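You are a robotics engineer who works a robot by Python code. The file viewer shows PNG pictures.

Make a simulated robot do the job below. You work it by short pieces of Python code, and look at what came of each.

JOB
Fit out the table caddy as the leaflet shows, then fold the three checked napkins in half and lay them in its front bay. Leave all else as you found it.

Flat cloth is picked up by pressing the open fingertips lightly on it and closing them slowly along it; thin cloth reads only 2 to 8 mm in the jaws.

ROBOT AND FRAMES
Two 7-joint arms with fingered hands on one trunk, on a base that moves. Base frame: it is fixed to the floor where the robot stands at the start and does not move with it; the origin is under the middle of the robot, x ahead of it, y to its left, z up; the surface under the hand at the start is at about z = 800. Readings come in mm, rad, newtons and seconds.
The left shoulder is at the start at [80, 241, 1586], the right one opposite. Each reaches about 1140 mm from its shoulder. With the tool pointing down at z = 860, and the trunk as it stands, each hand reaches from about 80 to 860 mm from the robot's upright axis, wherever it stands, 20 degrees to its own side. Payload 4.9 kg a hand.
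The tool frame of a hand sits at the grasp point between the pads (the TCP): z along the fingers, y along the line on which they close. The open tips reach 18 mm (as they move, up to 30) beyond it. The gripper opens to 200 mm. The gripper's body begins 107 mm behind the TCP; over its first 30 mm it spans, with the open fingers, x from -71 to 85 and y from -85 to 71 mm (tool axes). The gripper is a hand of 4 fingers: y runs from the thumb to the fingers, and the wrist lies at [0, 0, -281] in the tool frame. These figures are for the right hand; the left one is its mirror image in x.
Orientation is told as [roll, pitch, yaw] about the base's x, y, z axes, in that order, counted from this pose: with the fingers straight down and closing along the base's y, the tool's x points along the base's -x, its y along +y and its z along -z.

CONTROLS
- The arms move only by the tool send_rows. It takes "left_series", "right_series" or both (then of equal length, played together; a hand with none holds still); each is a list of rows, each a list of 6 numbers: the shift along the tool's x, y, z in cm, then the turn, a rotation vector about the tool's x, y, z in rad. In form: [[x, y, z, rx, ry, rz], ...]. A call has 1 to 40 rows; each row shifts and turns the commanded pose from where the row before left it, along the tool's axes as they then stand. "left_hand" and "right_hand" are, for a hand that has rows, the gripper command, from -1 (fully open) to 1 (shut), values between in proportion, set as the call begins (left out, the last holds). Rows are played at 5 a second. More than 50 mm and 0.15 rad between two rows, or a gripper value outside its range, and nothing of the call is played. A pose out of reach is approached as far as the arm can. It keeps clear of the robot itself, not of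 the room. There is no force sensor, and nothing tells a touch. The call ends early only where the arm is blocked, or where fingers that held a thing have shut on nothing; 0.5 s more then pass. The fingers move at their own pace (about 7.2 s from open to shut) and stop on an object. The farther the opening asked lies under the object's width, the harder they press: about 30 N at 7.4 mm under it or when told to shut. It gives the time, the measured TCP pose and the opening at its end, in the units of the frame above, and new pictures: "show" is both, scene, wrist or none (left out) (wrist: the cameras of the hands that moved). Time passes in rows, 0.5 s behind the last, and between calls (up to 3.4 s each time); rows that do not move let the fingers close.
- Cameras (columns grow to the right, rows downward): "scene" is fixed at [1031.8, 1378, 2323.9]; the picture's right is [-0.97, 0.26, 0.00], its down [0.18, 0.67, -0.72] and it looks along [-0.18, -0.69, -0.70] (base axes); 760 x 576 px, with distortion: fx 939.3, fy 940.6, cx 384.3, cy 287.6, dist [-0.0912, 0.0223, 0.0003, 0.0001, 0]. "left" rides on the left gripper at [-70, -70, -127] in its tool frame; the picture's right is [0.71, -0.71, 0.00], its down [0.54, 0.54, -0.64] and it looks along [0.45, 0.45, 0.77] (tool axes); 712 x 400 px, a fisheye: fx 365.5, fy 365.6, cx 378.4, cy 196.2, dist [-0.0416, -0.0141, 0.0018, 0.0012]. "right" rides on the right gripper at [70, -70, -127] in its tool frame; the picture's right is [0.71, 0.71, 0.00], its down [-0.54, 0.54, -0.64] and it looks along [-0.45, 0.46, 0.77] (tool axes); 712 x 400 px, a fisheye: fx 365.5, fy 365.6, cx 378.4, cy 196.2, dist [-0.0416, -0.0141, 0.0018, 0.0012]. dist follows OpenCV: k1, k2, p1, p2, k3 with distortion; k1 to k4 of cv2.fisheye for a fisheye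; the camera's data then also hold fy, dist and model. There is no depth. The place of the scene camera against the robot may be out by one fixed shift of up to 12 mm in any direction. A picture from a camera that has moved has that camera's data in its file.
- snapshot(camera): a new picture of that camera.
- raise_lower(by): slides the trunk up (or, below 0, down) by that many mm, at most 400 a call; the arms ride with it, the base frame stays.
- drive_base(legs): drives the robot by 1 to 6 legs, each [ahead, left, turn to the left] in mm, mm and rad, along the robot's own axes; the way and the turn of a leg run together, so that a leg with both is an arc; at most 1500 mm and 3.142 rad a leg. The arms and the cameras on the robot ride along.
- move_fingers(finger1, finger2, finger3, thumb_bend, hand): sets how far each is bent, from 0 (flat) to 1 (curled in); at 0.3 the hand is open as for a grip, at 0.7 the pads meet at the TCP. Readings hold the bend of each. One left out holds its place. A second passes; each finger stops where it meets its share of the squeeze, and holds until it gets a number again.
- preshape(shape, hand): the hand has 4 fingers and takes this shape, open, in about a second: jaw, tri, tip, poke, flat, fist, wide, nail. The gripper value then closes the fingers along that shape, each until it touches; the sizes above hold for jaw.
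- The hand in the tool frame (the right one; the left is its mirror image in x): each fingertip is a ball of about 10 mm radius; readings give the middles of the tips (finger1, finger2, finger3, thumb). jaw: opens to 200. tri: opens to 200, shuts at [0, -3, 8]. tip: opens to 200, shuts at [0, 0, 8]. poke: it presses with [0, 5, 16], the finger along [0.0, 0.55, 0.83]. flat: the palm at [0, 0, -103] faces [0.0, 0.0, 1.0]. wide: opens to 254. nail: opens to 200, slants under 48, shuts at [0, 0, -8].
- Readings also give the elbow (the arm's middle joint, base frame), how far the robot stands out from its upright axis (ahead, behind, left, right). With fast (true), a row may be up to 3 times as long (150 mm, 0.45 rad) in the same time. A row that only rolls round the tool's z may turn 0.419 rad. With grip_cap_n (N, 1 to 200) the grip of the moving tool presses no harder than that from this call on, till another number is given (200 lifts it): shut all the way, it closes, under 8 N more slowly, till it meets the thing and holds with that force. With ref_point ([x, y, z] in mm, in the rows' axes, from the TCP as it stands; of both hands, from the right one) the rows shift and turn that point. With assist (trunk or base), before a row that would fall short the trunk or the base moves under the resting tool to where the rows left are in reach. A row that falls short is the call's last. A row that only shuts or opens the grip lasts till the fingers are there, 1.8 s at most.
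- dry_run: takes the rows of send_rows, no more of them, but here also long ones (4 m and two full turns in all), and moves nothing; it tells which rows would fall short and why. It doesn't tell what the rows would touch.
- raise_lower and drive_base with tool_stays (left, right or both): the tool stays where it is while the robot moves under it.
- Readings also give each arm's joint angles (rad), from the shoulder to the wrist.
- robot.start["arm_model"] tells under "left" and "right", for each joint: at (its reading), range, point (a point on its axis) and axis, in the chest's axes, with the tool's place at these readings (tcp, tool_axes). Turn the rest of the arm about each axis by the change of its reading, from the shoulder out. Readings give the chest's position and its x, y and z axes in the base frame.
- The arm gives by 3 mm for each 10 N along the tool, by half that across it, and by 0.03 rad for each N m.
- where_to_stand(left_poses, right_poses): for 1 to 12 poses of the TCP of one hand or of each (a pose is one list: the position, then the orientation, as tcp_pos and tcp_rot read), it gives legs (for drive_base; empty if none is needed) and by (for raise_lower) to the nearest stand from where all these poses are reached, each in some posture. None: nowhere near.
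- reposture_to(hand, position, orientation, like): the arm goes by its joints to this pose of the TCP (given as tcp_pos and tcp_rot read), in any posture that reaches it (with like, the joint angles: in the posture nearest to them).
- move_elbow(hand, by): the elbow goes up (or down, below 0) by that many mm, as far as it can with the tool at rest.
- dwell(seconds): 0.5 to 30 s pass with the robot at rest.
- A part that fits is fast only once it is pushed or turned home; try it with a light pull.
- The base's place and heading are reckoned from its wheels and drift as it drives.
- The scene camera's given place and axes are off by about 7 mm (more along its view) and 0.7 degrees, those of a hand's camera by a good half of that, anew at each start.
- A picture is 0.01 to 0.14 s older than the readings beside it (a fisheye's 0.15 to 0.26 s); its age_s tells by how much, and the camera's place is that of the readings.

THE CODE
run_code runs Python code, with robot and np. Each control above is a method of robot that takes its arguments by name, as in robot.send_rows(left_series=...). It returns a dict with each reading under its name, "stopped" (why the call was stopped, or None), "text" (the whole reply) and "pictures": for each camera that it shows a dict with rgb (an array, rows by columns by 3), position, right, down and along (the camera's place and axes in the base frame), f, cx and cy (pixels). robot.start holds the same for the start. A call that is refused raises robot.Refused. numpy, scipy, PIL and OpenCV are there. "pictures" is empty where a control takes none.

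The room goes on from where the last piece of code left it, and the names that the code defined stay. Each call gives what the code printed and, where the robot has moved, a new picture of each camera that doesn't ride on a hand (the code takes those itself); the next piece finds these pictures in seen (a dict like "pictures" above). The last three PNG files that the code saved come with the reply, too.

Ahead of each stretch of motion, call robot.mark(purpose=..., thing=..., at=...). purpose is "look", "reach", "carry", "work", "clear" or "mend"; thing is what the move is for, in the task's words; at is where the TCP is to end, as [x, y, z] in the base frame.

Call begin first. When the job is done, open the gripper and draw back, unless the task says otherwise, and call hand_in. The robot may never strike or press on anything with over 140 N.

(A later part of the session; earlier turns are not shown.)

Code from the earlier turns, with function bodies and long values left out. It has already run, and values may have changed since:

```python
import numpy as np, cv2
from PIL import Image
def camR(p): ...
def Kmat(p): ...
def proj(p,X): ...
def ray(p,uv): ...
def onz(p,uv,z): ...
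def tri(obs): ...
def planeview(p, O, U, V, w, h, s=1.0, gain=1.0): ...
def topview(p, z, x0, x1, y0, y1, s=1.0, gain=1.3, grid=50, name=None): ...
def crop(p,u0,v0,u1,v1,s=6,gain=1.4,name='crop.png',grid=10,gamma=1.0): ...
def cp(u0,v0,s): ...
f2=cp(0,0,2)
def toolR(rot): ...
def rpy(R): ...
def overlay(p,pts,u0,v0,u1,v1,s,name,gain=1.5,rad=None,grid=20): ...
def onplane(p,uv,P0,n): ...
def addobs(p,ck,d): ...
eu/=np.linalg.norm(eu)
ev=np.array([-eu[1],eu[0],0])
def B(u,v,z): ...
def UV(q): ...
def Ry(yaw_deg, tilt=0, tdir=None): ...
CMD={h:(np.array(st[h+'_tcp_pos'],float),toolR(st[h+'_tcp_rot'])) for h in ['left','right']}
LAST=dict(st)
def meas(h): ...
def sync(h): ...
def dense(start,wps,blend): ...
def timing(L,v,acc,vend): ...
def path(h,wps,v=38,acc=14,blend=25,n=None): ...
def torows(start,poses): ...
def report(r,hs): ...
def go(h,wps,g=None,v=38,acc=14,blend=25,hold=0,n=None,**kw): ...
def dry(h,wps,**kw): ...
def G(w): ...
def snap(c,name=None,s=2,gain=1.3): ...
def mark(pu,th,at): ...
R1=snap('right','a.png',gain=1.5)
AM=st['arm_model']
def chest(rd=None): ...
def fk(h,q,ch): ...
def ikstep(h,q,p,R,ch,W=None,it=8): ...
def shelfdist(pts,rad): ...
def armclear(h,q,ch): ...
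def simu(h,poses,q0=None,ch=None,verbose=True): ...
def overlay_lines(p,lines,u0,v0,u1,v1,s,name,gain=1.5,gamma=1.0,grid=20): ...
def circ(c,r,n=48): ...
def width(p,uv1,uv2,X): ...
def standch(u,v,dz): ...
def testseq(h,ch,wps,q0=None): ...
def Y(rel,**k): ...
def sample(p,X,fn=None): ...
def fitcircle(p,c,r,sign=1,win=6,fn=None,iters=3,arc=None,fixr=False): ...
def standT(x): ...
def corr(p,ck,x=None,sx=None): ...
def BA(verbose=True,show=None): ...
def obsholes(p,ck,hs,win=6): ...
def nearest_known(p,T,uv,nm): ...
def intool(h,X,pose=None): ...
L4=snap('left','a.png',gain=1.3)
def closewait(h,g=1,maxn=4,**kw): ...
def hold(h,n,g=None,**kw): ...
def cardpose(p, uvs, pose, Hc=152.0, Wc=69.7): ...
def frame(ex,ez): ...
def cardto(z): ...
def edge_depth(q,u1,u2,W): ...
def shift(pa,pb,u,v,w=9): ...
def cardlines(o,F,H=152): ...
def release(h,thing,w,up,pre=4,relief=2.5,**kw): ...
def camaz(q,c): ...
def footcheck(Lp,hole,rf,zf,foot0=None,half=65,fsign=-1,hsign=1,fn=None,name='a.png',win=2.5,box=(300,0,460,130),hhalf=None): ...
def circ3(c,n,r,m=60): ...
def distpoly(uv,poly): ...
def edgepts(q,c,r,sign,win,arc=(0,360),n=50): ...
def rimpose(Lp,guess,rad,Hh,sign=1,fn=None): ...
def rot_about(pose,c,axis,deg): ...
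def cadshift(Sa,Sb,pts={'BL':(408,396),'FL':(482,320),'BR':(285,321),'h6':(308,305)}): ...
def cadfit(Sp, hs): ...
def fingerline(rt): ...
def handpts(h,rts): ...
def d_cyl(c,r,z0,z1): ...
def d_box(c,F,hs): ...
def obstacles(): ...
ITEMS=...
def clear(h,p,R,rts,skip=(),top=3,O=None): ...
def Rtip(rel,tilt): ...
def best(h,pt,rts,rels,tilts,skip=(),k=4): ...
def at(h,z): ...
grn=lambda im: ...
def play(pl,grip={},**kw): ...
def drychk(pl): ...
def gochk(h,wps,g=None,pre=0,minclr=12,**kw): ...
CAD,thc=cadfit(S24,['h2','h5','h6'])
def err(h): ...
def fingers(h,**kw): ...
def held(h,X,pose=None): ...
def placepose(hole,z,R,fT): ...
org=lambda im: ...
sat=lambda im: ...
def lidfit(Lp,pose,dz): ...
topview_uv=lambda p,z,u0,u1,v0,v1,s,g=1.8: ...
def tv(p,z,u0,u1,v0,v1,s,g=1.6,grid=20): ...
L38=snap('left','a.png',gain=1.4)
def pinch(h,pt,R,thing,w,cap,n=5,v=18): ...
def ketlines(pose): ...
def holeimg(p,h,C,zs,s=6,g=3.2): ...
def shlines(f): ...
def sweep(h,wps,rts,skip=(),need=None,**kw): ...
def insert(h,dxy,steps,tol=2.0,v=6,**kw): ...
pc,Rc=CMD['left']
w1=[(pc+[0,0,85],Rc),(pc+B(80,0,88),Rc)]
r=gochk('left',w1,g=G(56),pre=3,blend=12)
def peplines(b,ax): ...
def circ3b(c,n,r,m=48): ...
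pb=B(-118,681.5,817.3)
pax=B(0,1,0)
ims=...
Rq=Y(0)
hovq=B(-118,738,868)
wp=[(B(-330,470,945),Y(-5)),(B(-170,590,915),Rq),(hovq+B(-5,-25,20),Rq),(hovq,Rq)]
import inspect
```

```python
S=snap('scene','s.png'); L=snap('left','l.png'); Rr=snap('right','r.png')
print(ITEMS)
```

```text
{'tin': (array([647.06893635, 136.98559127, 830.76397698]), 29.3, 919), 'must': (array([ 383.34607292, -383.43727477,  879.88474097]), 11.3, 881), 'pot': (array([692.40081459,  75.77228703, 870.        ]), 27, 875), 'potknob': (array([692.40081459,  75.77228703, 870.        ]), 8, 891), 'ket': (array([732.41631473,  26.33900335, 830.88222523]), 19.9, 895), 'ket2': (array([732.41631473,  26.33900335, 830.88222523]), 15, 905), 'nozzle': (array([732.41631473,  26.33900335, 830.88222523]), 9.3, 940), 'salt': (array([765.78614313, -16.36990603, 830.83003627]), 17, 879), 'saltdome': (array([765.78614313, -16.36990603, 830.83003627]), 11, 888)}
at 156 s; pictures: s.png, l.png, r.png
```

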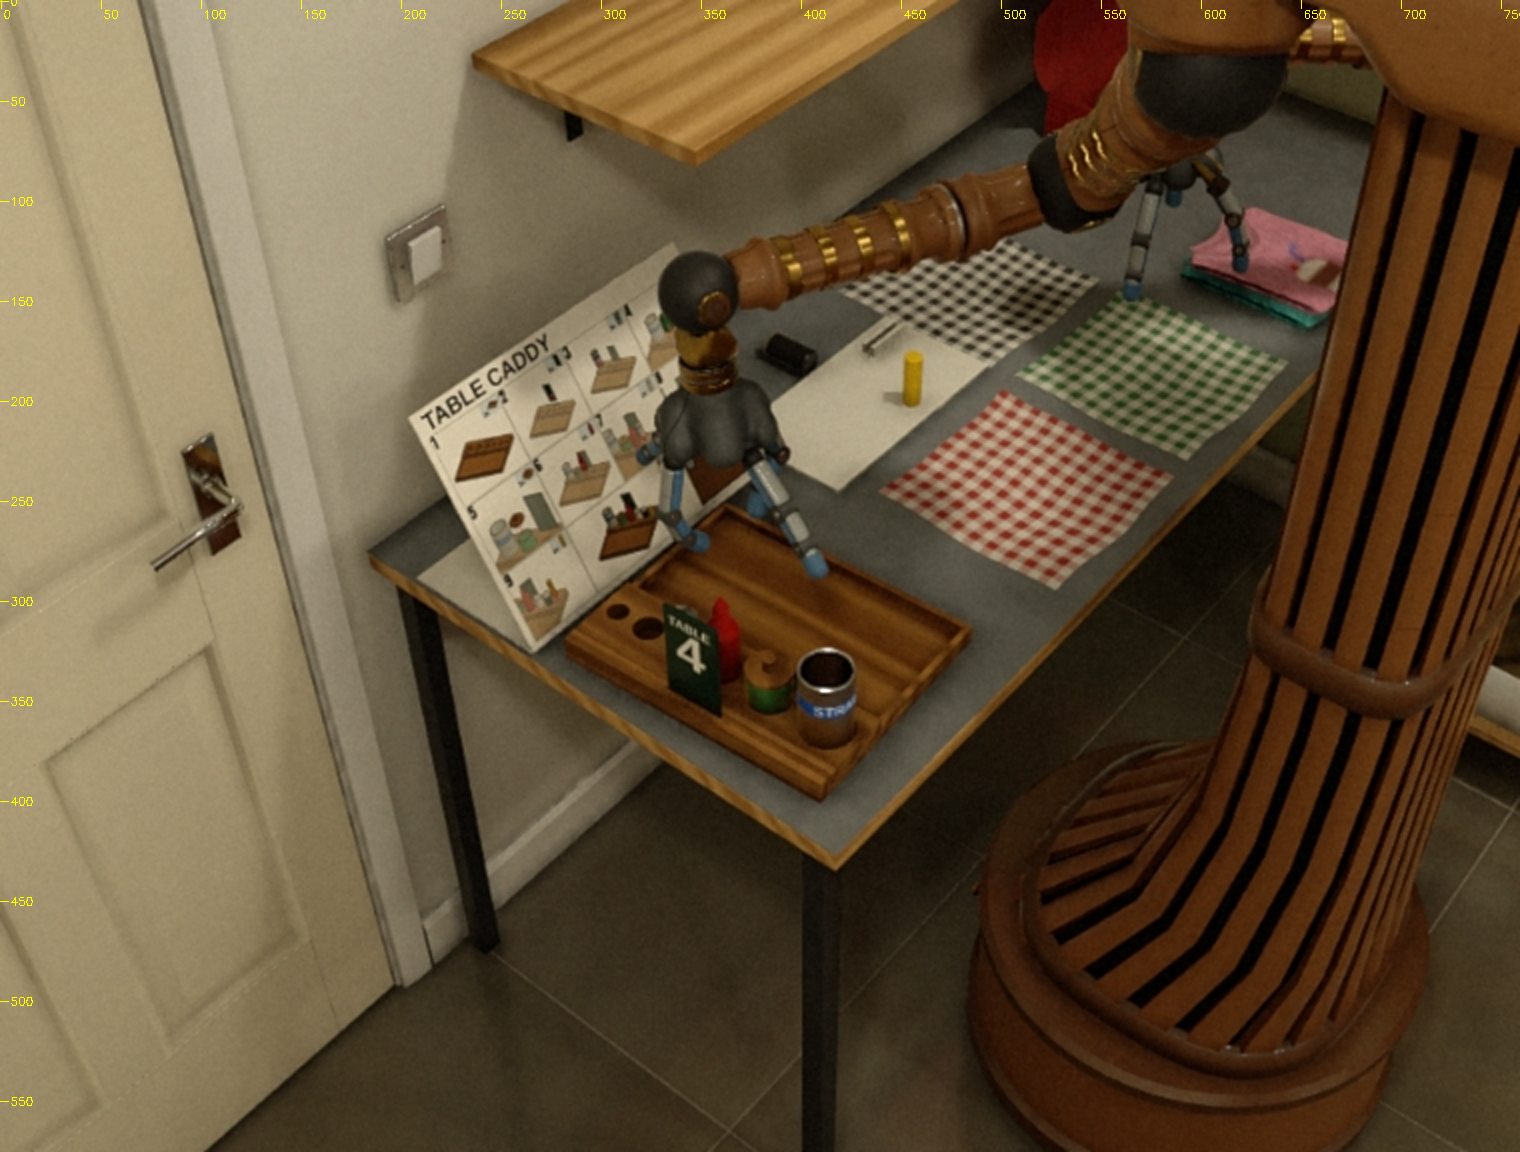

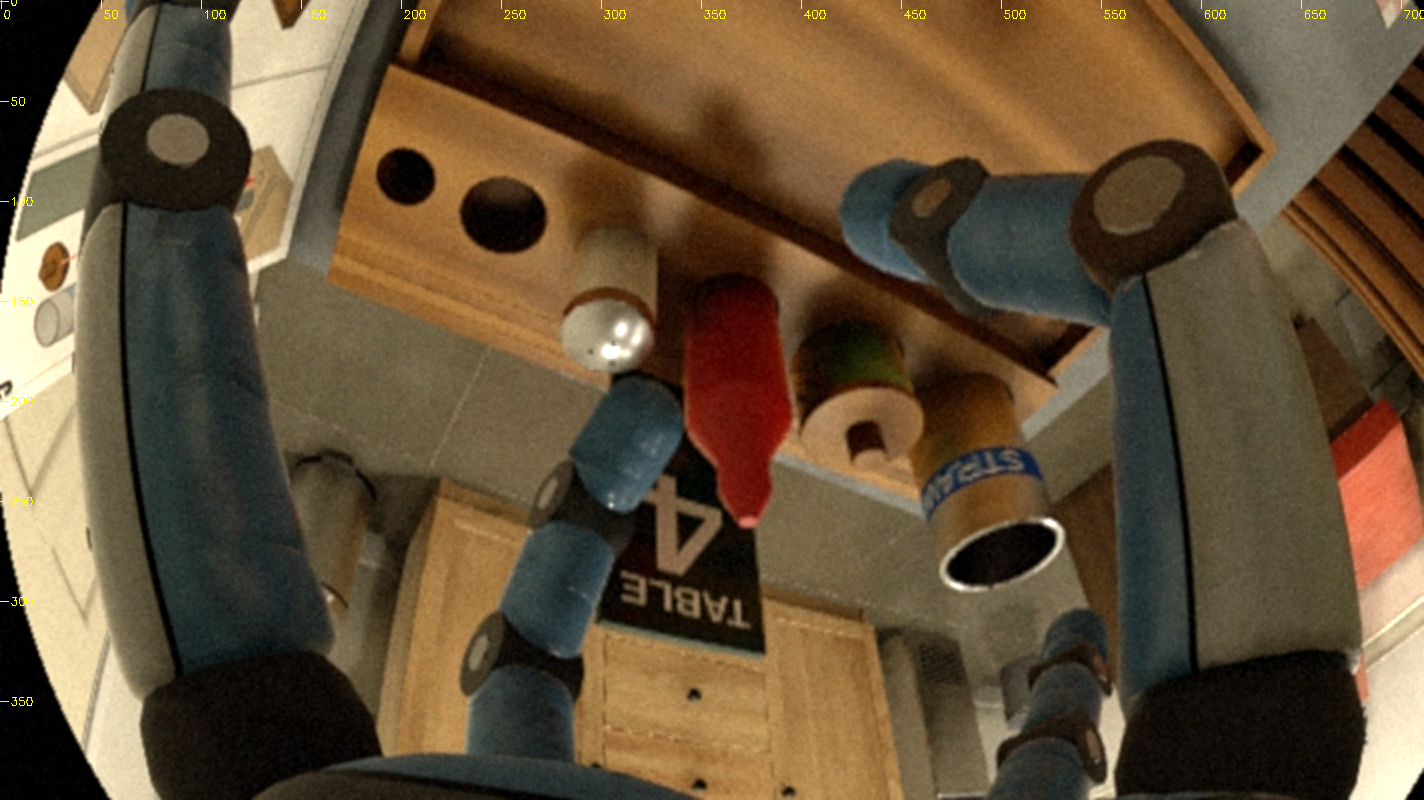

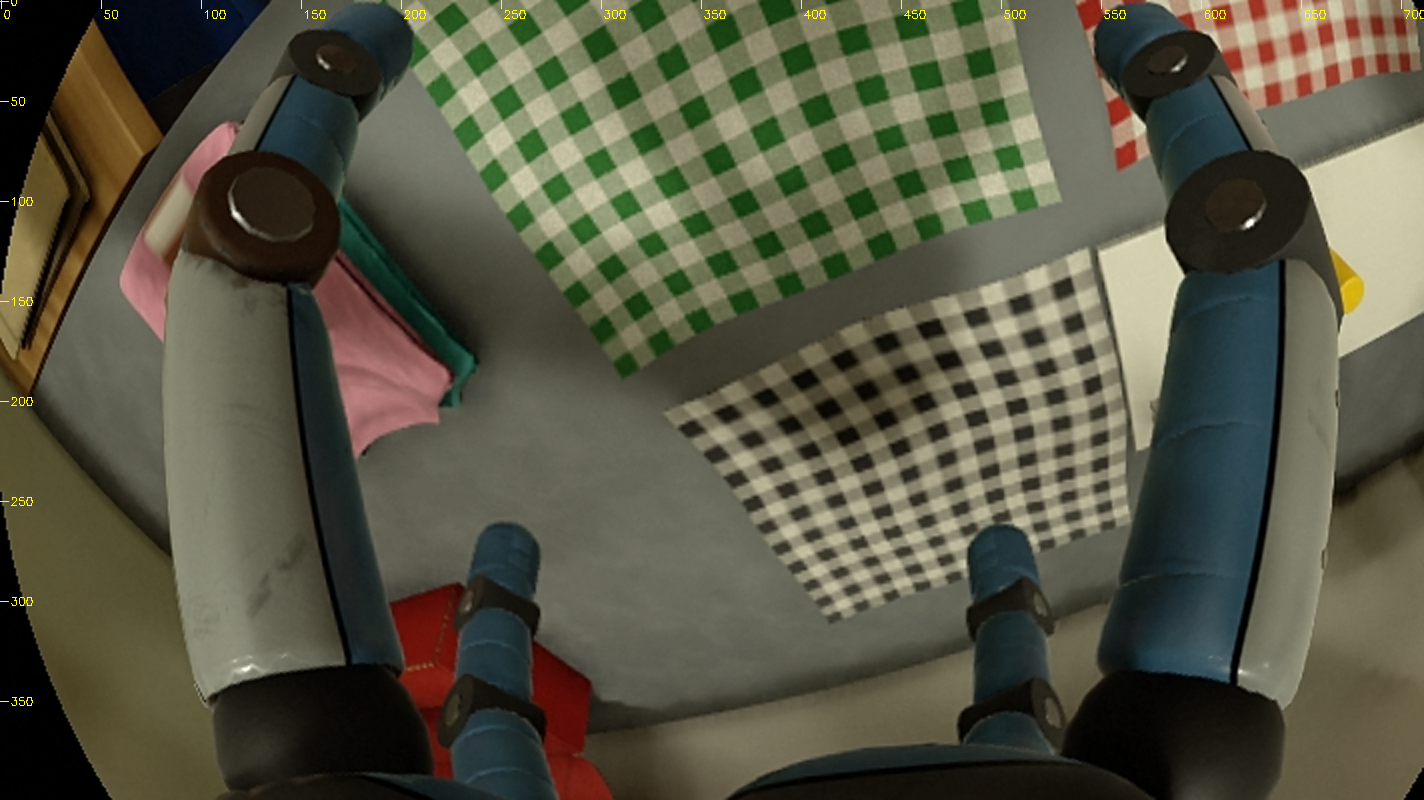

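```python
print(AM['left']['range']); print(AM['right']['range'])
ch0=chest(); print(UV(ch0[0]))
def lowered(dz): return (ch0[0]+[0,0,dz],ch0[1])
def simlower(h,dz):
    q=np.array(LAST[h+'_joint angles']); p,R=meas(h)
    for d in np.linspace(0,dz,15): q,e=ikstep(h,q,p,R,lowered(d))
    return q,e
for dz in [-120,-160,-200]:
    q,e=simlower('left',dz); print('dz',dz,q.round(2),round(e,4),UV(fk('left',q,lowered(dz))[2][3]).round())
    testseq('left',lowered(dz),[('pre',[(B(-300,480,935),Y(0)),(B(-150,560,925),Y(0)),(B(-118,738,868),Y(0))]),('grasp',[(B(-118,742,826),Y(0))]),('lift',[(B(-118,700,900),Y(0))]),
        ('carry',[(B(-190,520,930),Y(10)),(B(-450,470,935),Y(30)),(B(-618,507,915),Rtip(30,-3))]),('ins',[(B(-618,507,880),Rtip(30,-3))]),
        ('must',[(B(-560,480,940),Y(20)),(B(-250,500,930),Y(-20)),(B(-91,534,915),Y(-45))]),('h6',[(B(-300,480,930),Y(-45)),(B(-620,550,920),Y(-45))])],q)
```

```text
[[-1.8675, 1.8675], [-1.15192, 2.16421], [-2.56563, 2.56563], [0.03491, 2.56563], [-2.86234, 2.86234], [-2.00713, 2.00713], [-3.00197, 3.00197]]
[[-1.8675, 1.8675], [-1.15192, 2.16421], [-2.56563, 2.56563], [0.03491, 2.56563], [-2.86234, 2.86234], [-2.00713, 2.00713], [-3.00197, 3.00197]]
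[-147.65856525  -18.74561574 1586.2       ]
dz -120 [-0.85  0.9   1.72  2.08 -1.03 -1.79  0.16] 0.0 [-157.  316. 1185.]
pre [-0.89  1.15  1.64  0.96 -1.25 -1.28  1.43] err 0.0 elb [-102.  345. 1279.] minclr 34
grasp [-0.82  1.1   1.63  0.82 -1.25 -1.22  1.5 ] err 0.0 elb [-129.  358. 1262.] minclr 37
lift [-1.03  1.17  1.67  1.2  -1.22 -1.34  1.33] err 0.0 elb [ -61.  303. 1287.] minclr 28
carry [-0.63  0.95  1.77  1.92 -0.88 -1.59  0.75] err 0.0 elb [-215.  370. 1199.] minclr 30
ins [-0.63  0.92  1.81  1.86 -0.85 -1.53  0.77] err 0.0 elb [-218.  362. 1188.] minclr 102
must [-1.5   1.01  1.68  1.71 -1.   -1.55  0.52] err 0.0 elb [ -17.  127. 1226.] minclr 60
h6 [-0.55  0.76  1.48  1.78 -0.77 -1.78 -0.32] err 0.0 elb [-266.  341. 1144.] minclr 60
dz -160 [-0.83  0.93  1.65  2.13 -1.1  -1.85  0.12] 0.0 [-157.  328. 1157.]
pre [-0.93  1.17  1.59  1.05 -1.22 -1.36  1.4 ] err 0.0 elb [ -88.  337. 1250.] minclr 49
grasp [-0.88  1.13  1.6   0.93 -1.22 -1.29  1.45] err 0.0 elb [-109.  347. 1233.] minclr 54
lift [-1.05  1.19  1.61  1.27 -1.21 -1.42  1.31] err 0.0 elb [ -52.  298. 1257.] minclr 41
carry [-0.62  0.98  1.71  1.97 -0.93 -1.65  0.73] err 0.0 elb [-213.  379. 1171.] minclr 43
ins [-0.63  0.95  1.76  1.93 -0.89 -1.6   0.75] err 0.0 elb [-215.  370. 1159.] minclr 106
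must [-1.5   1.02  1.62  1.77 -1.02 -1.63  0.51] err 0.0 elb [ -14.  126. 1191.] minclr 60
h6 [-0.53  0.8   1.45  1.83 -0.83 -1.84 -0.36] err 0.0 elb [-263.  355. 1118.] minclr 60
dz -200 [-0.8   0.96  1.57  2.16 -1.17 -1.91  0.07] 0.0 [-158.  342. 1130.]
pre [-0.95  1.19  1.54  1.12 -1.21 -1.43  1.38] err 0.0 elb [ -78.  331. 1219.] minclr 49
grasp [-0.91  1.15  1.55  1.02 -1.19 -1.37  1.42] err 0.0 elb [ -95.  339. 1203.] minclr 71
lift [-1.07  1.2   1.55  1.32 -1.2  -1.5   1.3 ] err 0.0 elb [ -46.  294. 1225.] minclr 55
carry [-0.6   1.01  1.65  2.02 -0.98 -1.71  0.7 ] err 0.0 elb [-213.  389. 1144.] minclr 50
ins [-0.62  0.98  1.7   1.98 -0.94 -1.66  0.73] err 0.0 elb [-213.  379. 1131.] minclr 111
must [-1.49  1.03  1.55  1.81 -1.04 -1.72  0.5 ] err 0.0 elb [ -11.  129. 1156.] minclr 60
h6 [-0.51  0.84  1.4   1.87 -0.89 -1.89 -0.4 ] err 0.0 elb [-262.  370. 1094.] minclr 60
at 156 s; pictures: none, as the robot has not moved
```

```python
print(UV(LAST['right_elbow']).round(), {k:LAST[k] for k in LAST if 'stand' in k or 'out' in k})
def allpost(h,p,R,ch,n=60,seed=0):
    rng=np.random.default_rng(seed); lim=np.array(AM[h]['range']); out=[]; sg=1 if h=='left' else -1
    for i in range(n):
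        q=np.array([sg*rng.uniform(-1.5,.8),rng.uniform(0,1.6),sg*rng.uniform(-1.8,2.2),rng.uniform(.8,2.2),rng.uniform(-1,1),rng.uniform(-1.8,-.8),rng.uniform(-1.5,1.5)])
        q,e=ikstep(h,q,p,R,ch,it=30)
        if e<1e-3 and q[5]<0: out.append((q,UV(fk(h,q,ch)[2][3]),armclear(h,q,ch)))
    out.sort(key=lambda x:sg*x[0][2]); return out
ch=lowered(-150)
def show(nm,h,p,R,ch,k=7):
    o=allpost(h,p,R,ch); print(nm,h,len(o))
    for i in np.unique(np.linspace(0,len(o)-1,k).astype(int)) if o else []: print('   ',o[i][0].round(2),o[i][1].round(),round(o[i][2]))
show('pepper','left',B(-118,742,826),Y(0),ch)
show('h5','left',B(-618,507,900),Y(30),ch)
show('red','left',B(-230,337,818),Y(-45),ch)
show('black','left',B(65,630,818),Y(-45),ch)
show('green','left',B(65,337,818),Y(-45),ch)
show('bay','left',B(-547,300,950),Y(45),ch)
show('red','right',B(-15,335,818),Y(-45),ch)
show('black','right',B(280,630,818),Y(-45),ch)
show('bay','right',B(-547,510,950),Y(45),ch)
```

```text
[ 430.   35. 1294.] {'stands out': [640.0, 300.0, 470.0, 680.0], "right joints allow a turn about the tool's z of": [2.618, -4.189], "left joints allow a turn about the tool's z of": [3.84, -3.142], 'left hand out of reach, approached as far as the arm can': 'row 11 (row 11: joint 1, 6 at its end (1 is at the shoulder); short by 13.0 mm and 0.017 rad)'}
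pepper left 38
    [ 0.04  0.91 -1.1   0.91  0.78 -1.47  2.31] [-370.  420. 1176.] 95
    [-0.08  0.79 -0.71  0.91  0.49 -1.56  2.18] [-339.  393. 1146.] 119
    [-0.17  0.75 -0.48  0.91  0.32 -1.6   2.1 ] [-317.  379. 1135.] 125
    [-0.55  0.74  0.36  0.91 -0.24 -1.61  1.83] [-233.  344. 1131.] 130
    [-0.86  1.07  1.49  0.91 -1.12 -1.33  1.48] [-120.  344. 1224.] 80
    [-0.84  1.24  1.86  0.91 -1.47 -1.15  1.43] [-106.  365. 1280.] 47
    [-0.78  1.38  2.17  0.91 -1.79 -0.99  1.44] [-112.  390. 1327.] 12
h5 left 18
    [ 1.52  0.63 -1.46  1.9   0.67 -1.9   2.25] [-656.  107. 1079.] 164
    [-0.61  0.77  1.58  1.9  -0.8  -1.8   0.89] [-247.  334. 1115.] 131
    [-0.57  1.05  1.78  1.9  -1.01 -1.56  0.7 ] [-218.  401. 1208.] 92
    [-0.52  1.23  1.9   1.9  -1.13 -1.39  0.61] [-220.  436. 1272.] 58
    [-0.43  1.43  2.06  1.9  -1.26 -1.16  0.51] [-244.  472. 1356.] 19
    [-0.33  1.59  2.2   1.9  -1.36 -0.98  0.46] [-279.  490. 1419.] 7
    [-0.11  1.82  2.48  1.9  -1.54 -0.64  0.4 ] [-371.  497. 1514.] 16
red left 23
    [ 0.93  0.89 -2.21  2.19  0.68 -1.55  2.28] [-639.  279. 1138.] 253
    [ 0.76 -0.55 -0.89  2.19 -0.43 -1.8   0.72] [-220.  -74. 1041.] 253
    [ 0.01 -0.3  -0.43  2.19 -0.13 -1.92  1.13] [-371.  -40.  998.] 253
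    [-0.84 -0.28  0.25  2.19  0.07 -1.92  1.4 ] [-458.    6.  996.] 253
    [-1.19 -0.32  0.53  2.19  0.17 -1.91  1.52] [-496.   34. 1001.] 253
    [-1.61  1.28  2.34  2.19 -0.83 -1.18 -0.07] [  31.   71. 1280.] 253
    [-1.37  1.49  2.49  2.19 -0.85 -0.93 -0.33] [  39.  172. 1368.] 245
black left 32
    [-0.22  0.92 -1.19  0.92  0.85 -1.44  1.84] [-273.  404. 1180.] 111
    [-0.28  0.85 -0.98  0.92  0.67 -1.5   1.78] [-264.  384. 1158.] 126
    [-0.38  0.77 -0.66  0.92  0.44 -1.57  1.67] [-244.  355. 1137.] 139
    [-0.67  0.7  -0.01  0.92  0.01 -1.62  1.46] [-193.  306. 1121.] 148
    [-0.93  0.75  0.57  0.92 -0.37 -1.58  1.27] [-140.  271. 1132.] 146
    [-1.03  0.81  0.84  0.92 -0.57 -1.54  1.18] [-113.  258. 1148.] 142
    [-1.06  1.38  2.21  0.92 -1.83 -0.95  0.94] [ -28.  298. 1329.] 72
green left 19
    [ 1.16 -0.46 -1.85  1.69 -0.45 -1.8   1.39] [-183.   10. 1041.] 253
    [-0.02  0.56 -1.43  1.69  0.56 -1.75  2.31] [-346.  297. 1061.] 253
    [-0.12  0.39 -1.17  1.69  0.37 -1.83  2.14] [-331.  235. 1030.] 253
    [-0.24  0.32 -0.98  1.69  0.27 -1.86  2.05] [-320.  204. 1019.] 253
    [-0.73  0.21 -0.35  1.69  0.08 -1.89  1.87] [-292.  146. 1008.] 253
    [-1.39  0.22  0.43  1.69 -0.1  -1.89  1.71] [-261.   97. 1008.] 253
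    [-1.59  1.61  2.46  1.69 -1.48 -0.68  0.65] [  59.   77. 1421.] 252
bay left 8
    [ 1.31  1.87 -2.49  2.49  0.94 -0.8  -2.64] [-806.  190. 1536.] 237
    [-0.62  1.39  2.17  2.49 -0.98 -1.38  0.37] [-166.  430. 1331.] 67
    [-0.53  1.51  2.22  2.49 -0.99 -1.24  0.28] [-195.  456. 1385.] 53
    [-0.46  1.6   2.28  2.49 -1.   -1.14  0.2 ] [-223.  472. 1425.] 65
    [-0.39  1.68  2.33  2.49 -0.99 -1.04  0.13] [-252.  481. 1458.] 79
    [-0.35  1.72  2.36  2.49 -0.99 -0.99  0.1 ] [-268.  485. 1475.] 86
    [-0.28  1.79  2.41  2.49 -0.97 -0.91  0.03] [-297.  489. 1502.] 97
red right 18
    [-1.64  1.13  2.33  2.24 -0.74 -1.35 -1.66] [-301.   60. 1219.] 255
    [-0.04 -0.35 -0.25  2.24 -0.09 -1.91 -0.54] [  87.  -55. 1002.] 255
    [ 0.19 -0.37 -0.41  2.24 -0.16 -1.9  -0.63] [  52.  -64. 1006.] 255
    [ 0.51 -0.45 -0.62  2.24 -0.27 -1.86 -0.8 ] [  -8.  -72. 1018.] 255
    [ 1.33 -0.96 -0.86  2.24 -0.67 -1.51 -1.47] [-255.    1. 1157.] 255
    [ 1.04  1.   -2.29  2.24  0.69 -1.47  0.69] [ 388.  270. 1172.] 250
    [ 0.63  1.39 -2.45  2.24  0.79 -1.07  1.14] [ 322.  427. 1322.] 70
black right 34
    [-0.51  0.95  1.66  1.49 -0.95 -1.45 -1.82] [ -52.  392. 1172.] 118
    [ 0.12  0.36  0.28  1.49 -0.1  -1.83 -1.19] [ 124.  251. 1032.] 157
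    [ 0.55  0.36 -0.3   1.49  0.11 -1.83 -1.02] [ 181.  233. 1032.] 157
    [ 0.91  0.46 -0.83  1.49  0.34 -1.79 -0.83] [ 247.  220. 1046.] 157
    [ 1.16  0.77 -1.45  1.49  0.77 -1.59 -0.51] [ 364.  224. 1119.] 150
    [ 1.16  0.99 -1.71  1.49  1.   -1.41 -0.36] [ 414.  247. 1187.] 131
    [ 0.81  1.6  -2.48  1.49  1.72 -0.68 -0.19] [ 395.  390. 1417.] 12
bay right 29
    [-1.17  0.93  0.54  0.91 -0.43 -1.75 -1.6 ] [-250.  222. 1196.] 77
    [-0.68  0.95 -0.64  0.91  0.52 -1.73 -1.17] [-171.  338. 1202.] 64
    [-0.59  1.03 -0.95  0.91  0.77 -1.65 -1.07] [-157.  368. 1227.] 57
    [-0.53  1.11 -1.17  0.91  0.97 -1.57 -1.  ] [-151.  389. 1253.] 50
    [-0.51  1.18 -1.34  0.91  1.13 -1.51 -0.96] [-149.  402. 1275.] 44
    [-0.5   1.27 -1.55  0.91  1.32 -1.41 -0.93] [-151.  413. 1307.] 38
    [-0.61  1.59 -2.27  0.91  2.06 -1.05 -0.97] [-192.  406. 1418.] 28
at 156 s; pictures: none, as the robot has not moved
```

```python
mark('reach','pepper shaker',B(-118,738,868))
r=robot.raise_lower(by=-130,tool_stays='left'); report(r,['left','right']); sync('right'); print(r['text'][:400]); print(UV(chest()[0]))
ITEMS['pep']=(B(-117.5,718,800),42,834)
wps=[(B(-400,480,900),Y(-5)),(B(-215,520,880),Y(0)),(B(-195,600,872),Y(0))]
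sweep('left',wps,[None,38,None,38])
o=simu('left',path('left',wps+[(B(-118,738,868),Y(0))]))
```

```text
left t 158.2 uvz [-534.6  456.6  965.2] rpy [ -0.2   6.7 -64.5] err [ 0.4 -1.   1.1] 0.41 w 56.6 bend [0.0, 0.59, 0.0, 0.59] elbow [-157.  320. 1178.] q [-0.85  0.91  1.7   2.1  -1.05 -1.82  0.14]
right t 158.2 uvz [166.2 358.8 866.4] rpy [   0.4    0.  -127.3] err [  -0.     0.3 -129.2] 0.0 w 200.0 bend [0.3, 0.3, 0.3, 0.3] elbow [ 430.   35. 1164.] q [ 1.74  0.92 -2.22  2.29  0.68 -1.61  0.46]
time: 158.2
left_tcp_pos: [700.1, -63.9, 965.2]
left_tcp_rot: [-0.003, 0.117, -1.126]
left_grip_width: 56.6
left_shape: tip
left_bend: [0.0, 0.59, 0.0, 0.59]
left_fingertips: [[-143.3, -0.1, -12.1], [0.2, 38.2, 7.8], [145.7, -0.7, -13.6], [-0.1, -37.6, 7.9]]
left_joint angles: [-0.848, 0.913, 1.703, 2.105, -1.049, -1.815, 0.14]
left_elbow: [313.0, -170.0, 1178.0]
right_tcp_pos: [71.6, -388.9, 866.
[-147.85572685  -18.85110176 1455.5       ]
sweep min ((0.7, 'leaflet', 'f1'), [-313.0, 499.0, 891.0])
[-529.  459.  961.] [-0.86  0.91  1.71  2.09 -1.05 -1.8   0.16] 0.0 elb [-152.  316. 1178.] clr 65
[-511.  462.  953.] [-0.91  0.92  1.74  2.09 -1.02 -1.78  0.21] 0.0 elb [-139.  304. 1180.] clr 64
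[-481.  466.  939.] [-0.99  0.94  1.79  2.1  -0.99 -1.74  0.28] 0.0 elb [-117.  285. 1183.] clr 65
[-448.  472.  923.] [-1.07  0.96  1.85  2.1  -0.95 -1.68  0.36] 0.0 elb [ -96.  263. 1189.] clr 76
[-415.  478.  907.] [-1.15  0.98  1.9   2.09 -0.92 -1.62  0.44] 0.0 elb [ -76.  242. 1195.] clr 90
[-380.  484.  898.] [-1.21  1.01  1.92  2.07 -0.91 -1.57  0.53] 0.0 elb [ -59.  223. 1204.] clr 97
[-344.  492.  894.] [-1.26  1.04  1.93  2.04 -0.94 -1.53  0.61] 0.0 elb [ -43.  209. 1215.] clr 96
[-308.  500.  890.] [-1.3   1.07  1.93  2.   -0.96 -1.49  0.7 ] 0.0 elb [ -31.  196. 1226.] clr 97
[-272.  508.  886.] [-1.34  1.09  1.93  1.95 -0.99 -1.46  0.8 ] 0.0 elb [ -20.  185. 1236.] clr 97
[-236.  516.  882.] [-1.36  1.11  1.92  1.9  -1.02 -1.42  0.89] 0.0 elb [ -12.  176. 1246.] clr 99
[-210.  540.  878.] [-1.34  1.13  1.89  1.81 -1.05 -1.4   0.97] 0.0 elb [ -13.  187. 1251.] clr 96
[-201.  576.  874.] [-1.27  1.12  1.85  1.7  -1.08 -1.38  1.02] 0.0 elb [ -23.  214. 1252.] clr 90
[-189.  611.  872.] [-1.2   1.13  1.81  1.58 -1.11 -1.36  1.08] 0.0 elb [ -33.  240. 1255.] clr 80
[-171.  643.  871.] [-1.14  1.14  1.77  1.45 -1.15 -1.35  1.15] 0.0 elb [ -44.  264. 1260.] clr 69
[-153.  675.  870.] [-1.07  1.15  1.73  1.32 -1.19 -1.33  1.23] 0.0 elb [ -57.  288. 1265.] clr 60
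[-138.  702.  869.] [-1.    1.15  1.7   1.19 -1.22 -1.31  1.3 ] 0.0 elb [ -71.  310. 1269.] clr 50
[-127.  721.  868.] [-0.95  1.16  1.67  1.09 -1.24 -1.3   1.36] 0.0 elb [ -84.  327. 1273.] clr 45
[-121.  733.  868.] [-0.92  1.16  1.66  1.01 -1.26 -1.29  1.4 ] 0.0 elb [ -93.  339. 1275.] clr 38
[-118.  738.  868.] [-0.9   1.16  1.65  0.98 -1.26 -1.29  1.42] 0.0 elb [ -97.  344. 1276.] clr 36
at 158 s; pictures: scene
```

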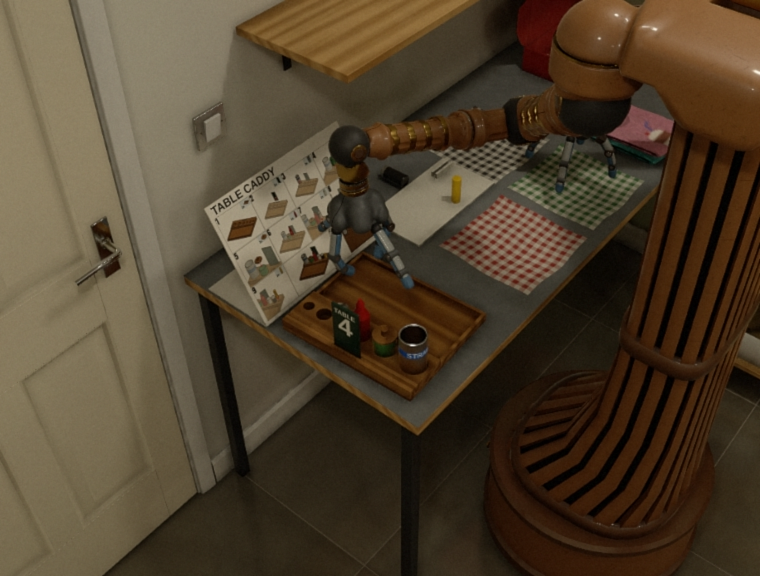

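```python
mark('reach','pepper shaker',B(-118,738,868))
r=fingers('left',finger1=0.35,finger3=0.35)
ft=np.array(r['left_fingertips']); ri=float(np.abs(ft[[0,2],0]).max())
wps=[(B(-400,465,915),Y(-5)),(B(-235,500,895),Y(0)),(B(-190,600,885),Y(0)),(B(-130,720,880),Y(0)),(B(-118,739,866),Y(0))]
ITEMS.pop('pep')
sweep('left',wps,[ri,38,ri,38],need=8,blend=50)
r=gochk('left',wps,blend=50,minclr=20)
```

```text
left t 159.5 uvz [-534.5  456.4  964.6] rpy [ -0.2   6.7 -64.5] err [ 0.4 -1.1  0.5] 0.41 w 121.0 bend [0.15, 0.59, 0.29, 0.59] elbow [-158.  319. 1178.] q [-0.85  0.91  1.7   2.1  -1.05 -1.81  0.14]
[[-129.7, -0.1, -0.6], [0.2, 38.2, 7.8], [111.7, 0.2, 6.0], [-0.1, -37.6, 7.9]]
sweep min ((3.8, 'wall', 'f1'), [-118.0, 739.0, 866.0])
Traceback (most recent call last):
  File "code104", line 7, in <module>
    sweep('left',wps,[ri,38,ri,38],need=8,blend=50)
    ~~~~~^^^^^^^^^^^^^^^^^^^^^^^^^^^^^^^^^^^^^^^^^^
  File "code94", line 8, in sweep
    if need is not None and min(cs)[0][0]<need: raise RuntimeError('path too close')
                                                ^^^^^^^^^^^^^^^^^^^^^^^^^^^^^^^^^^^^
RuntimeError: path too close
at 159 s; pictures: scene
```

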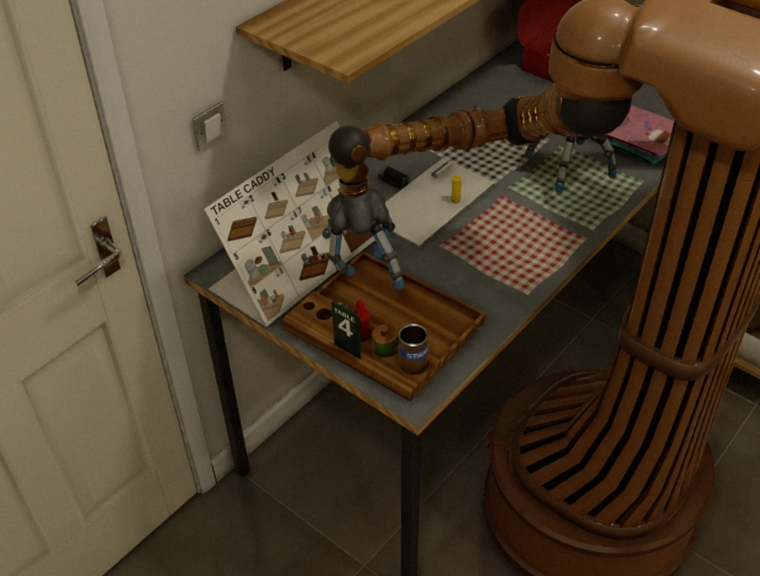

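```python
L=snap('left','l.png'); q=corr(L,'left')
b0=B(-117.5,679,817.3); c=proj(q,np.array([b0+ev*40]))[0]; print(c, LAST['left_fingertips'])
x,y=int(c[0]),int(c[1])
overlay_lines(q,peplines(b0,ev),max(0,x-110),max(0,y-80),x+110,y+80,6,'a.png',1.9,0.85,10);
```

```text
[ 395.24709366 -387.62978115] [[-129.7, -0.1, -0.6], [0.2, 38.2, 7.8], [111.7, 0.2, 6.0], [-0.1, -37.6, 7.9]]
at 159 s; pictures: l.png, a.png
```

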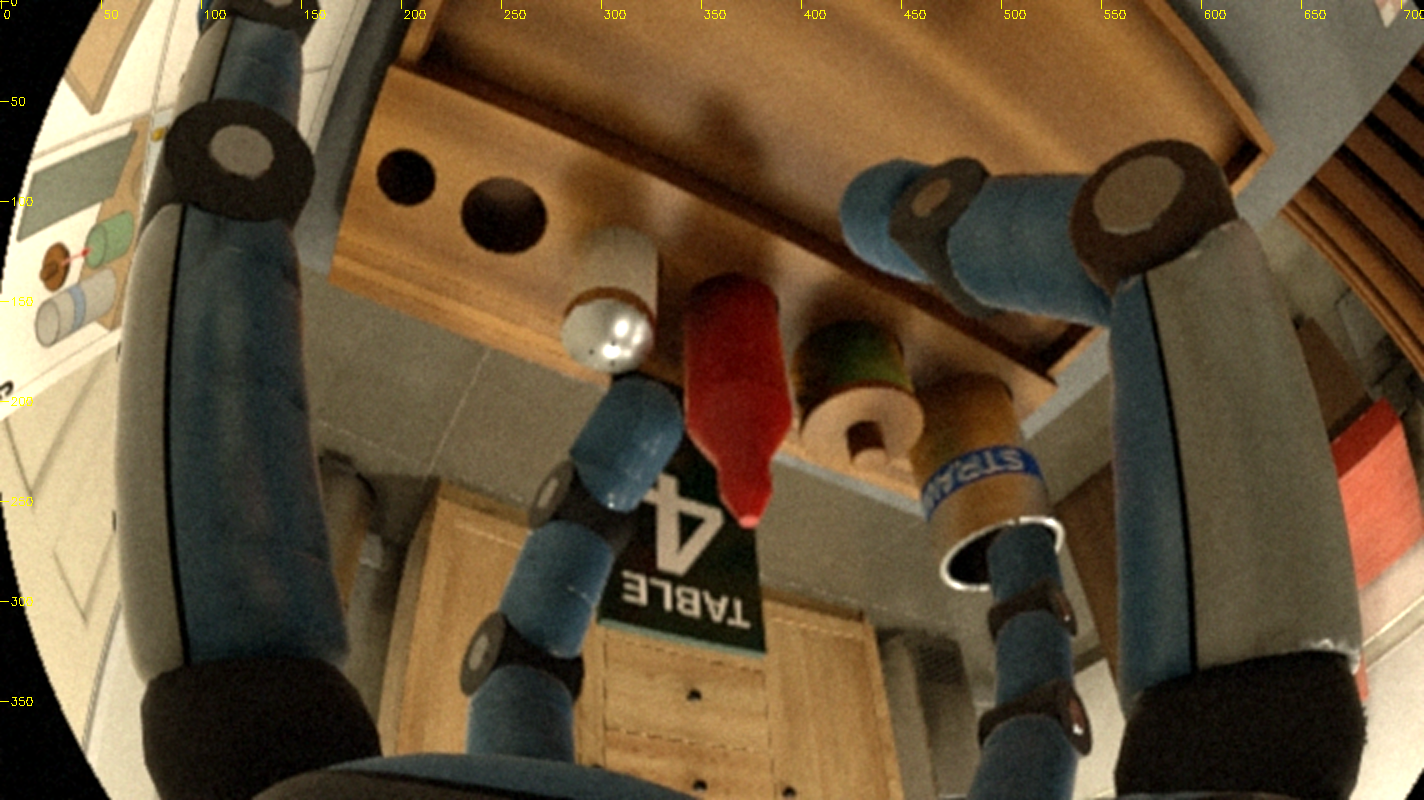

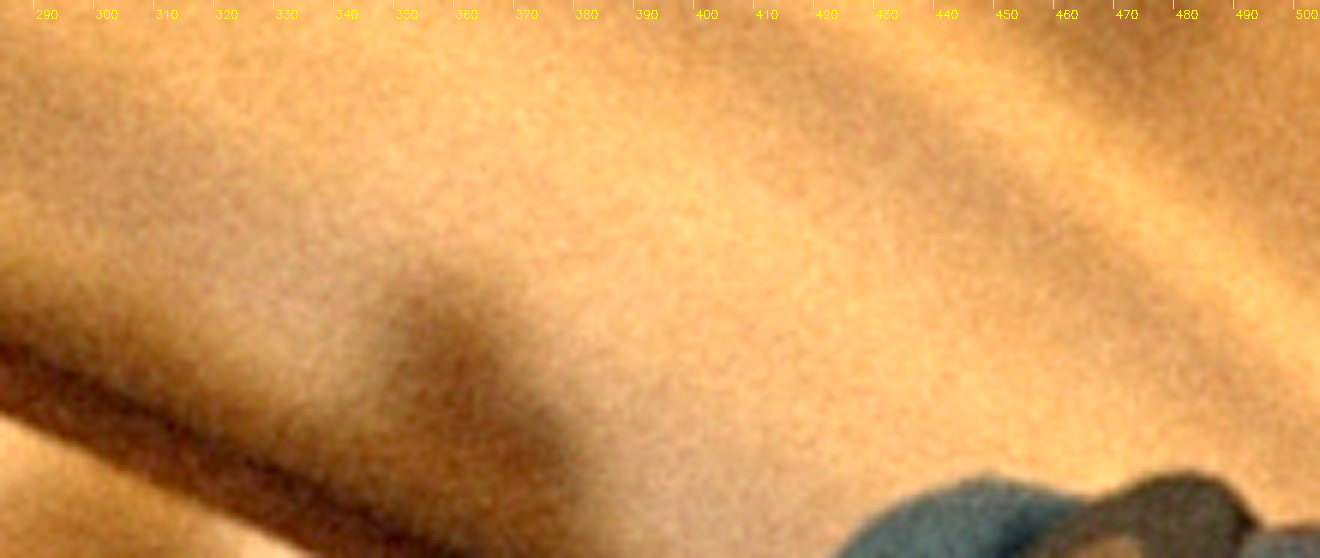

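```python
wps=[(B(-400,460,915),Y(-5)),(B(-235,495,895),Y(0)),(B(-190,600,885),Y(0)),(B(-118,724,868),Y(0))]
sweep('left',wps,[130,38,112,38],need=8,blend=50)
mark('reach','pepper shaker',wps[-1][0])
r=gochk('left',wps,blend=50,minclr=20); print(r['left_fingertips'])
```

```text
sweep min ((18.5, 'wall', 'f1'), [-118.0, 724.0, 868.0])
sim rows 19 clr 43 err 0.0
left t 163.7 uvz [-117.4  724.3  870. ] rpy [  0.   -0.3 -54.9] err [0.6 0.3 2. ] 0.34 w 121.0 bend [0.15, 0.59, 0.35, 0.59] elbow [ -80.  326. 1281.] q [-0.96  1.18  1.7   1.09 -1.26 -1.28  1.36]
[[-129.7, -0.1, -0.6], [0.2, 38.2, 7.8], [97.5, -0.8, 7.6], [-0.1, -37.6, 7.9]]
at 164 s; pictures: scene
```

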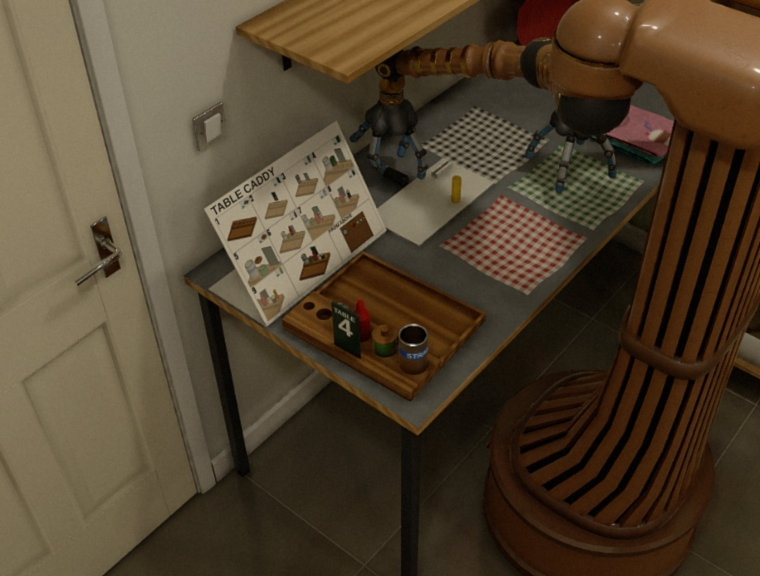

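```python
r=fingers('left',finger1=0.35)
L=snap('left','l.png'); q=corr(L,'left')
b0=B(-117.5,679,817.3); c=proj(q,np.array([b0+ev*40]))[0]; print(c, LAST['left_fingertips'])
x,y=int(c[0]),int(c[1])
overlay_lines(q,peplines(b0,ev),max(0,x-110),max(0,y-80),x+110,y+80,6,'a.png',1.9,0.85,10);
print(r['text'])
```

```text
left t 164.6 uvz [-117.4  724.1  870. ] rpy [ -0.1  -0.4 -54.9] err [0.6 0.1 2. ] 0.45 w 121.4 bend [0.14, 0.59, 0.35, 0.59] elbow [ -79.  326. 1281.] q [-0.96  1.18  1.7   1.09 -1.26 -1.28  1.36]
[[-131.1, -0.6, -1.5], [0.2, 38.2, 7.8], [97.5, -0.8, 7.6], [-0.1, -37.6, 7.9]]
[383.83202522 122.6591459 ] [[-131.1, -0.6, -1.5], [0.2, 38.2, 7.8], [97.5, -0.8, 7.6], [-0.1, -37.6, 7.9]]
time: 164.6
left_tcp_pos: [514.1, -523.2, 870.0]
left_tcp_rot: [-0.002, -0.007, -0.958]
left_grip_width: 121.4
left_shape: fingers
left_bend: [0.14, 0.59, 0.35, 0.59]
left_fingertips: [[-131.1, -0.6, -1.5], [0.2, 38.2, 7.8], [97.5, -0.8, 7.6], [-0.1, -37.6, 7.9]]
left_joint angles: [-0.963, 1.178, 1.698, 1.093, -1.262, -1.278, 1.36]
left_elbow: [253.0, -220.0, 1281.0]
right_tcp_pos: [71.6, -388.8, 865.9]
right_tcp_rot: [0.007, 0.0, -2.222]
right_grip_width: 200.0
right_shape: jaw
right_bend: [0.3, 0.3, 0.3, 0.3]
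right_fingertips: [[108.8, 0.6, 7.9], [0.1, 109.8, 8.7], [-108.8, -0.2, 8.2], [0.0, -109.9, 8.1]]
right_joint angles: [1.744, 0.915, -2.22, 2.288, 0.677, -1.606, 0.457]
right_elbow: [-331.0, -277.0, 1164.0]
trunk travel left (down, up): [-474.0, 366.0]
robot x, y, heading: [111.2, 108.9, -0.95]
stands out: [890.0, 300.0, 350.0, 680.0]
chest position: [108.7, 99.4, 1456.7]
chest axes: [[0.584, -0.8117, -0.0034], [0.8117, 0.584, 0.0027], [-0.0002, -0.0043, 1.0]]
at 165 s; pictures: scene, l.png, a.png
```

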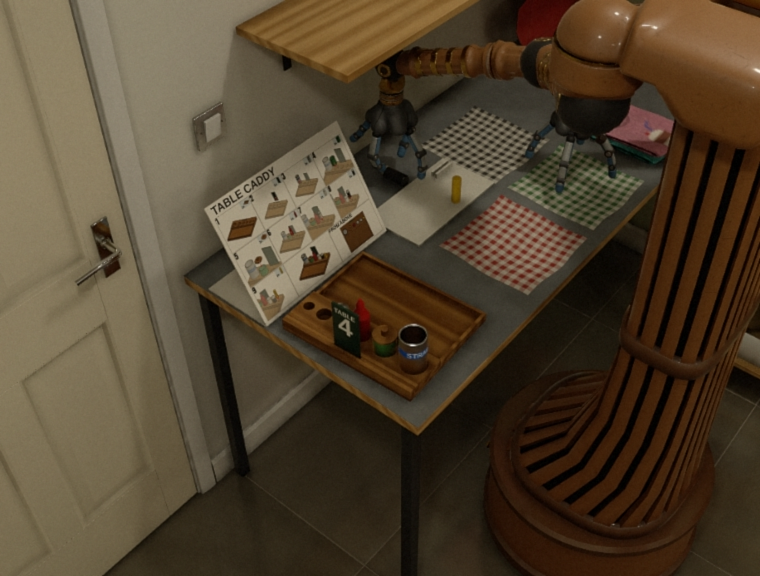

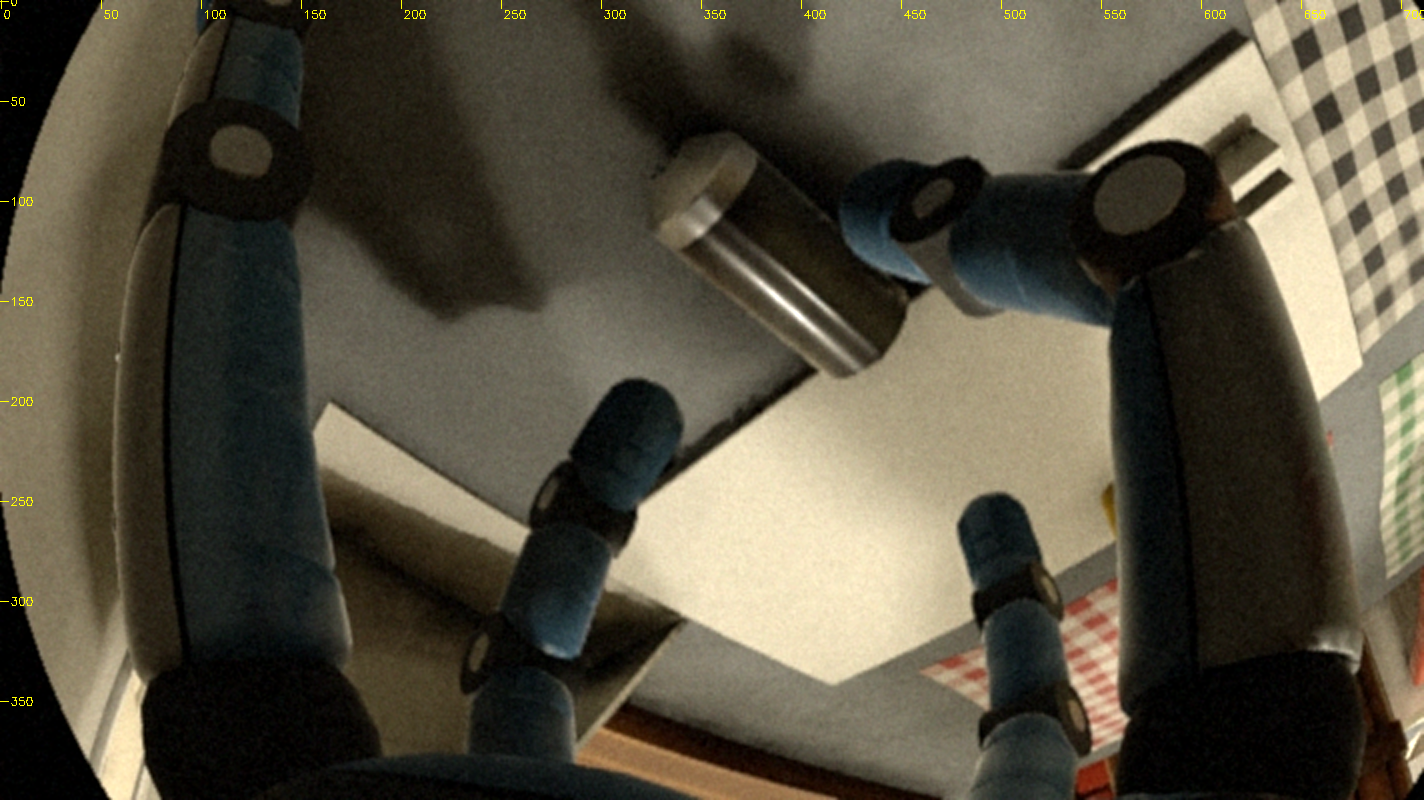

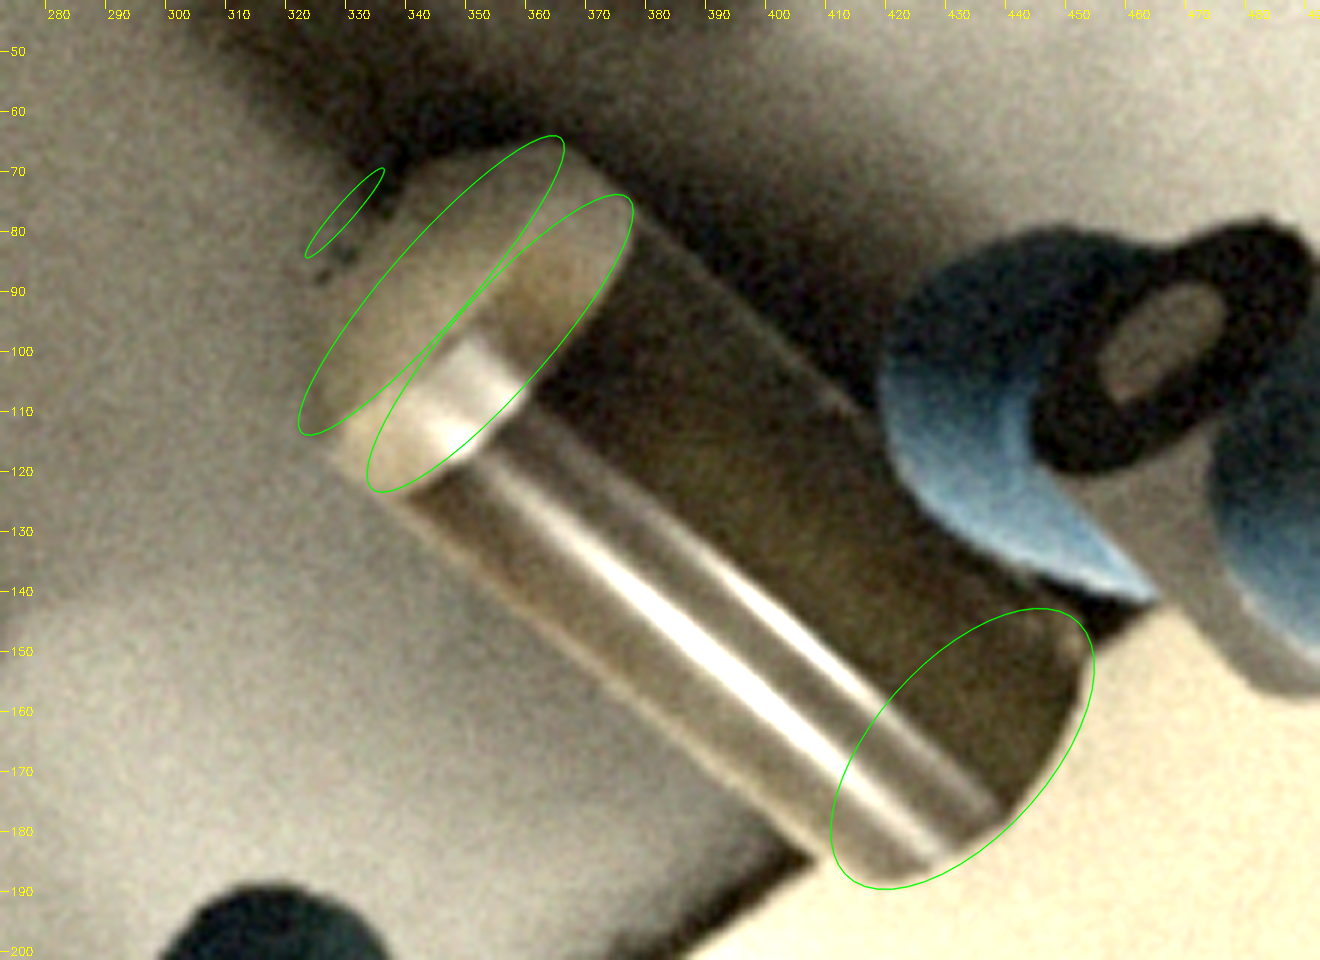

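```python
mark('reach','pepper shaker',B(-117.5,742,826))
r=robot.preshape(shape='jaw',hand='left'); report(r,['left']); print(r['left_fingertips'])
r=fingers('left',finger2=0.59,thumb_bend=0.59)
```

```text
left t 165.5 uvz [-117.3  724.   870. ] rpy [ -0.1  -0.4 -55. ] err [ 0.7 -0.   2. ] 0.51 w 192.6 bend [0.28, 0.31, 0.3, 0.32] elbow [ -79.  326. 1281.] q [-0.96  1.18  1.7   1.09 -1.26 -1.28  1.36]
[[-110.2, 0.4, 10.7], [-0.2, 107.7, 9.1], [109.9, 0.0, 8.1], [1.1, -109.4, 9.2]]
left t 166.9 uvz [-117.4  724.1  870. ] rpy [ -0.1  -0.4 -55. ] err [0.6 0.1 2. ] 0.51 w 105.0 bend [0.3, 0.5, 0.3, 0.59] elbow [ -79.  326. 1281.] q [-0.96  1.18  1.7   1.09 -1.26 -1.28  1.36]
[[-109.6, 0.0, 7.7], [0.3, 55.7, 13.8], [110.3, -0.1, 8.8], [-0.4, -48.0, 14.2]]
at 167 s; pictures: scene
```

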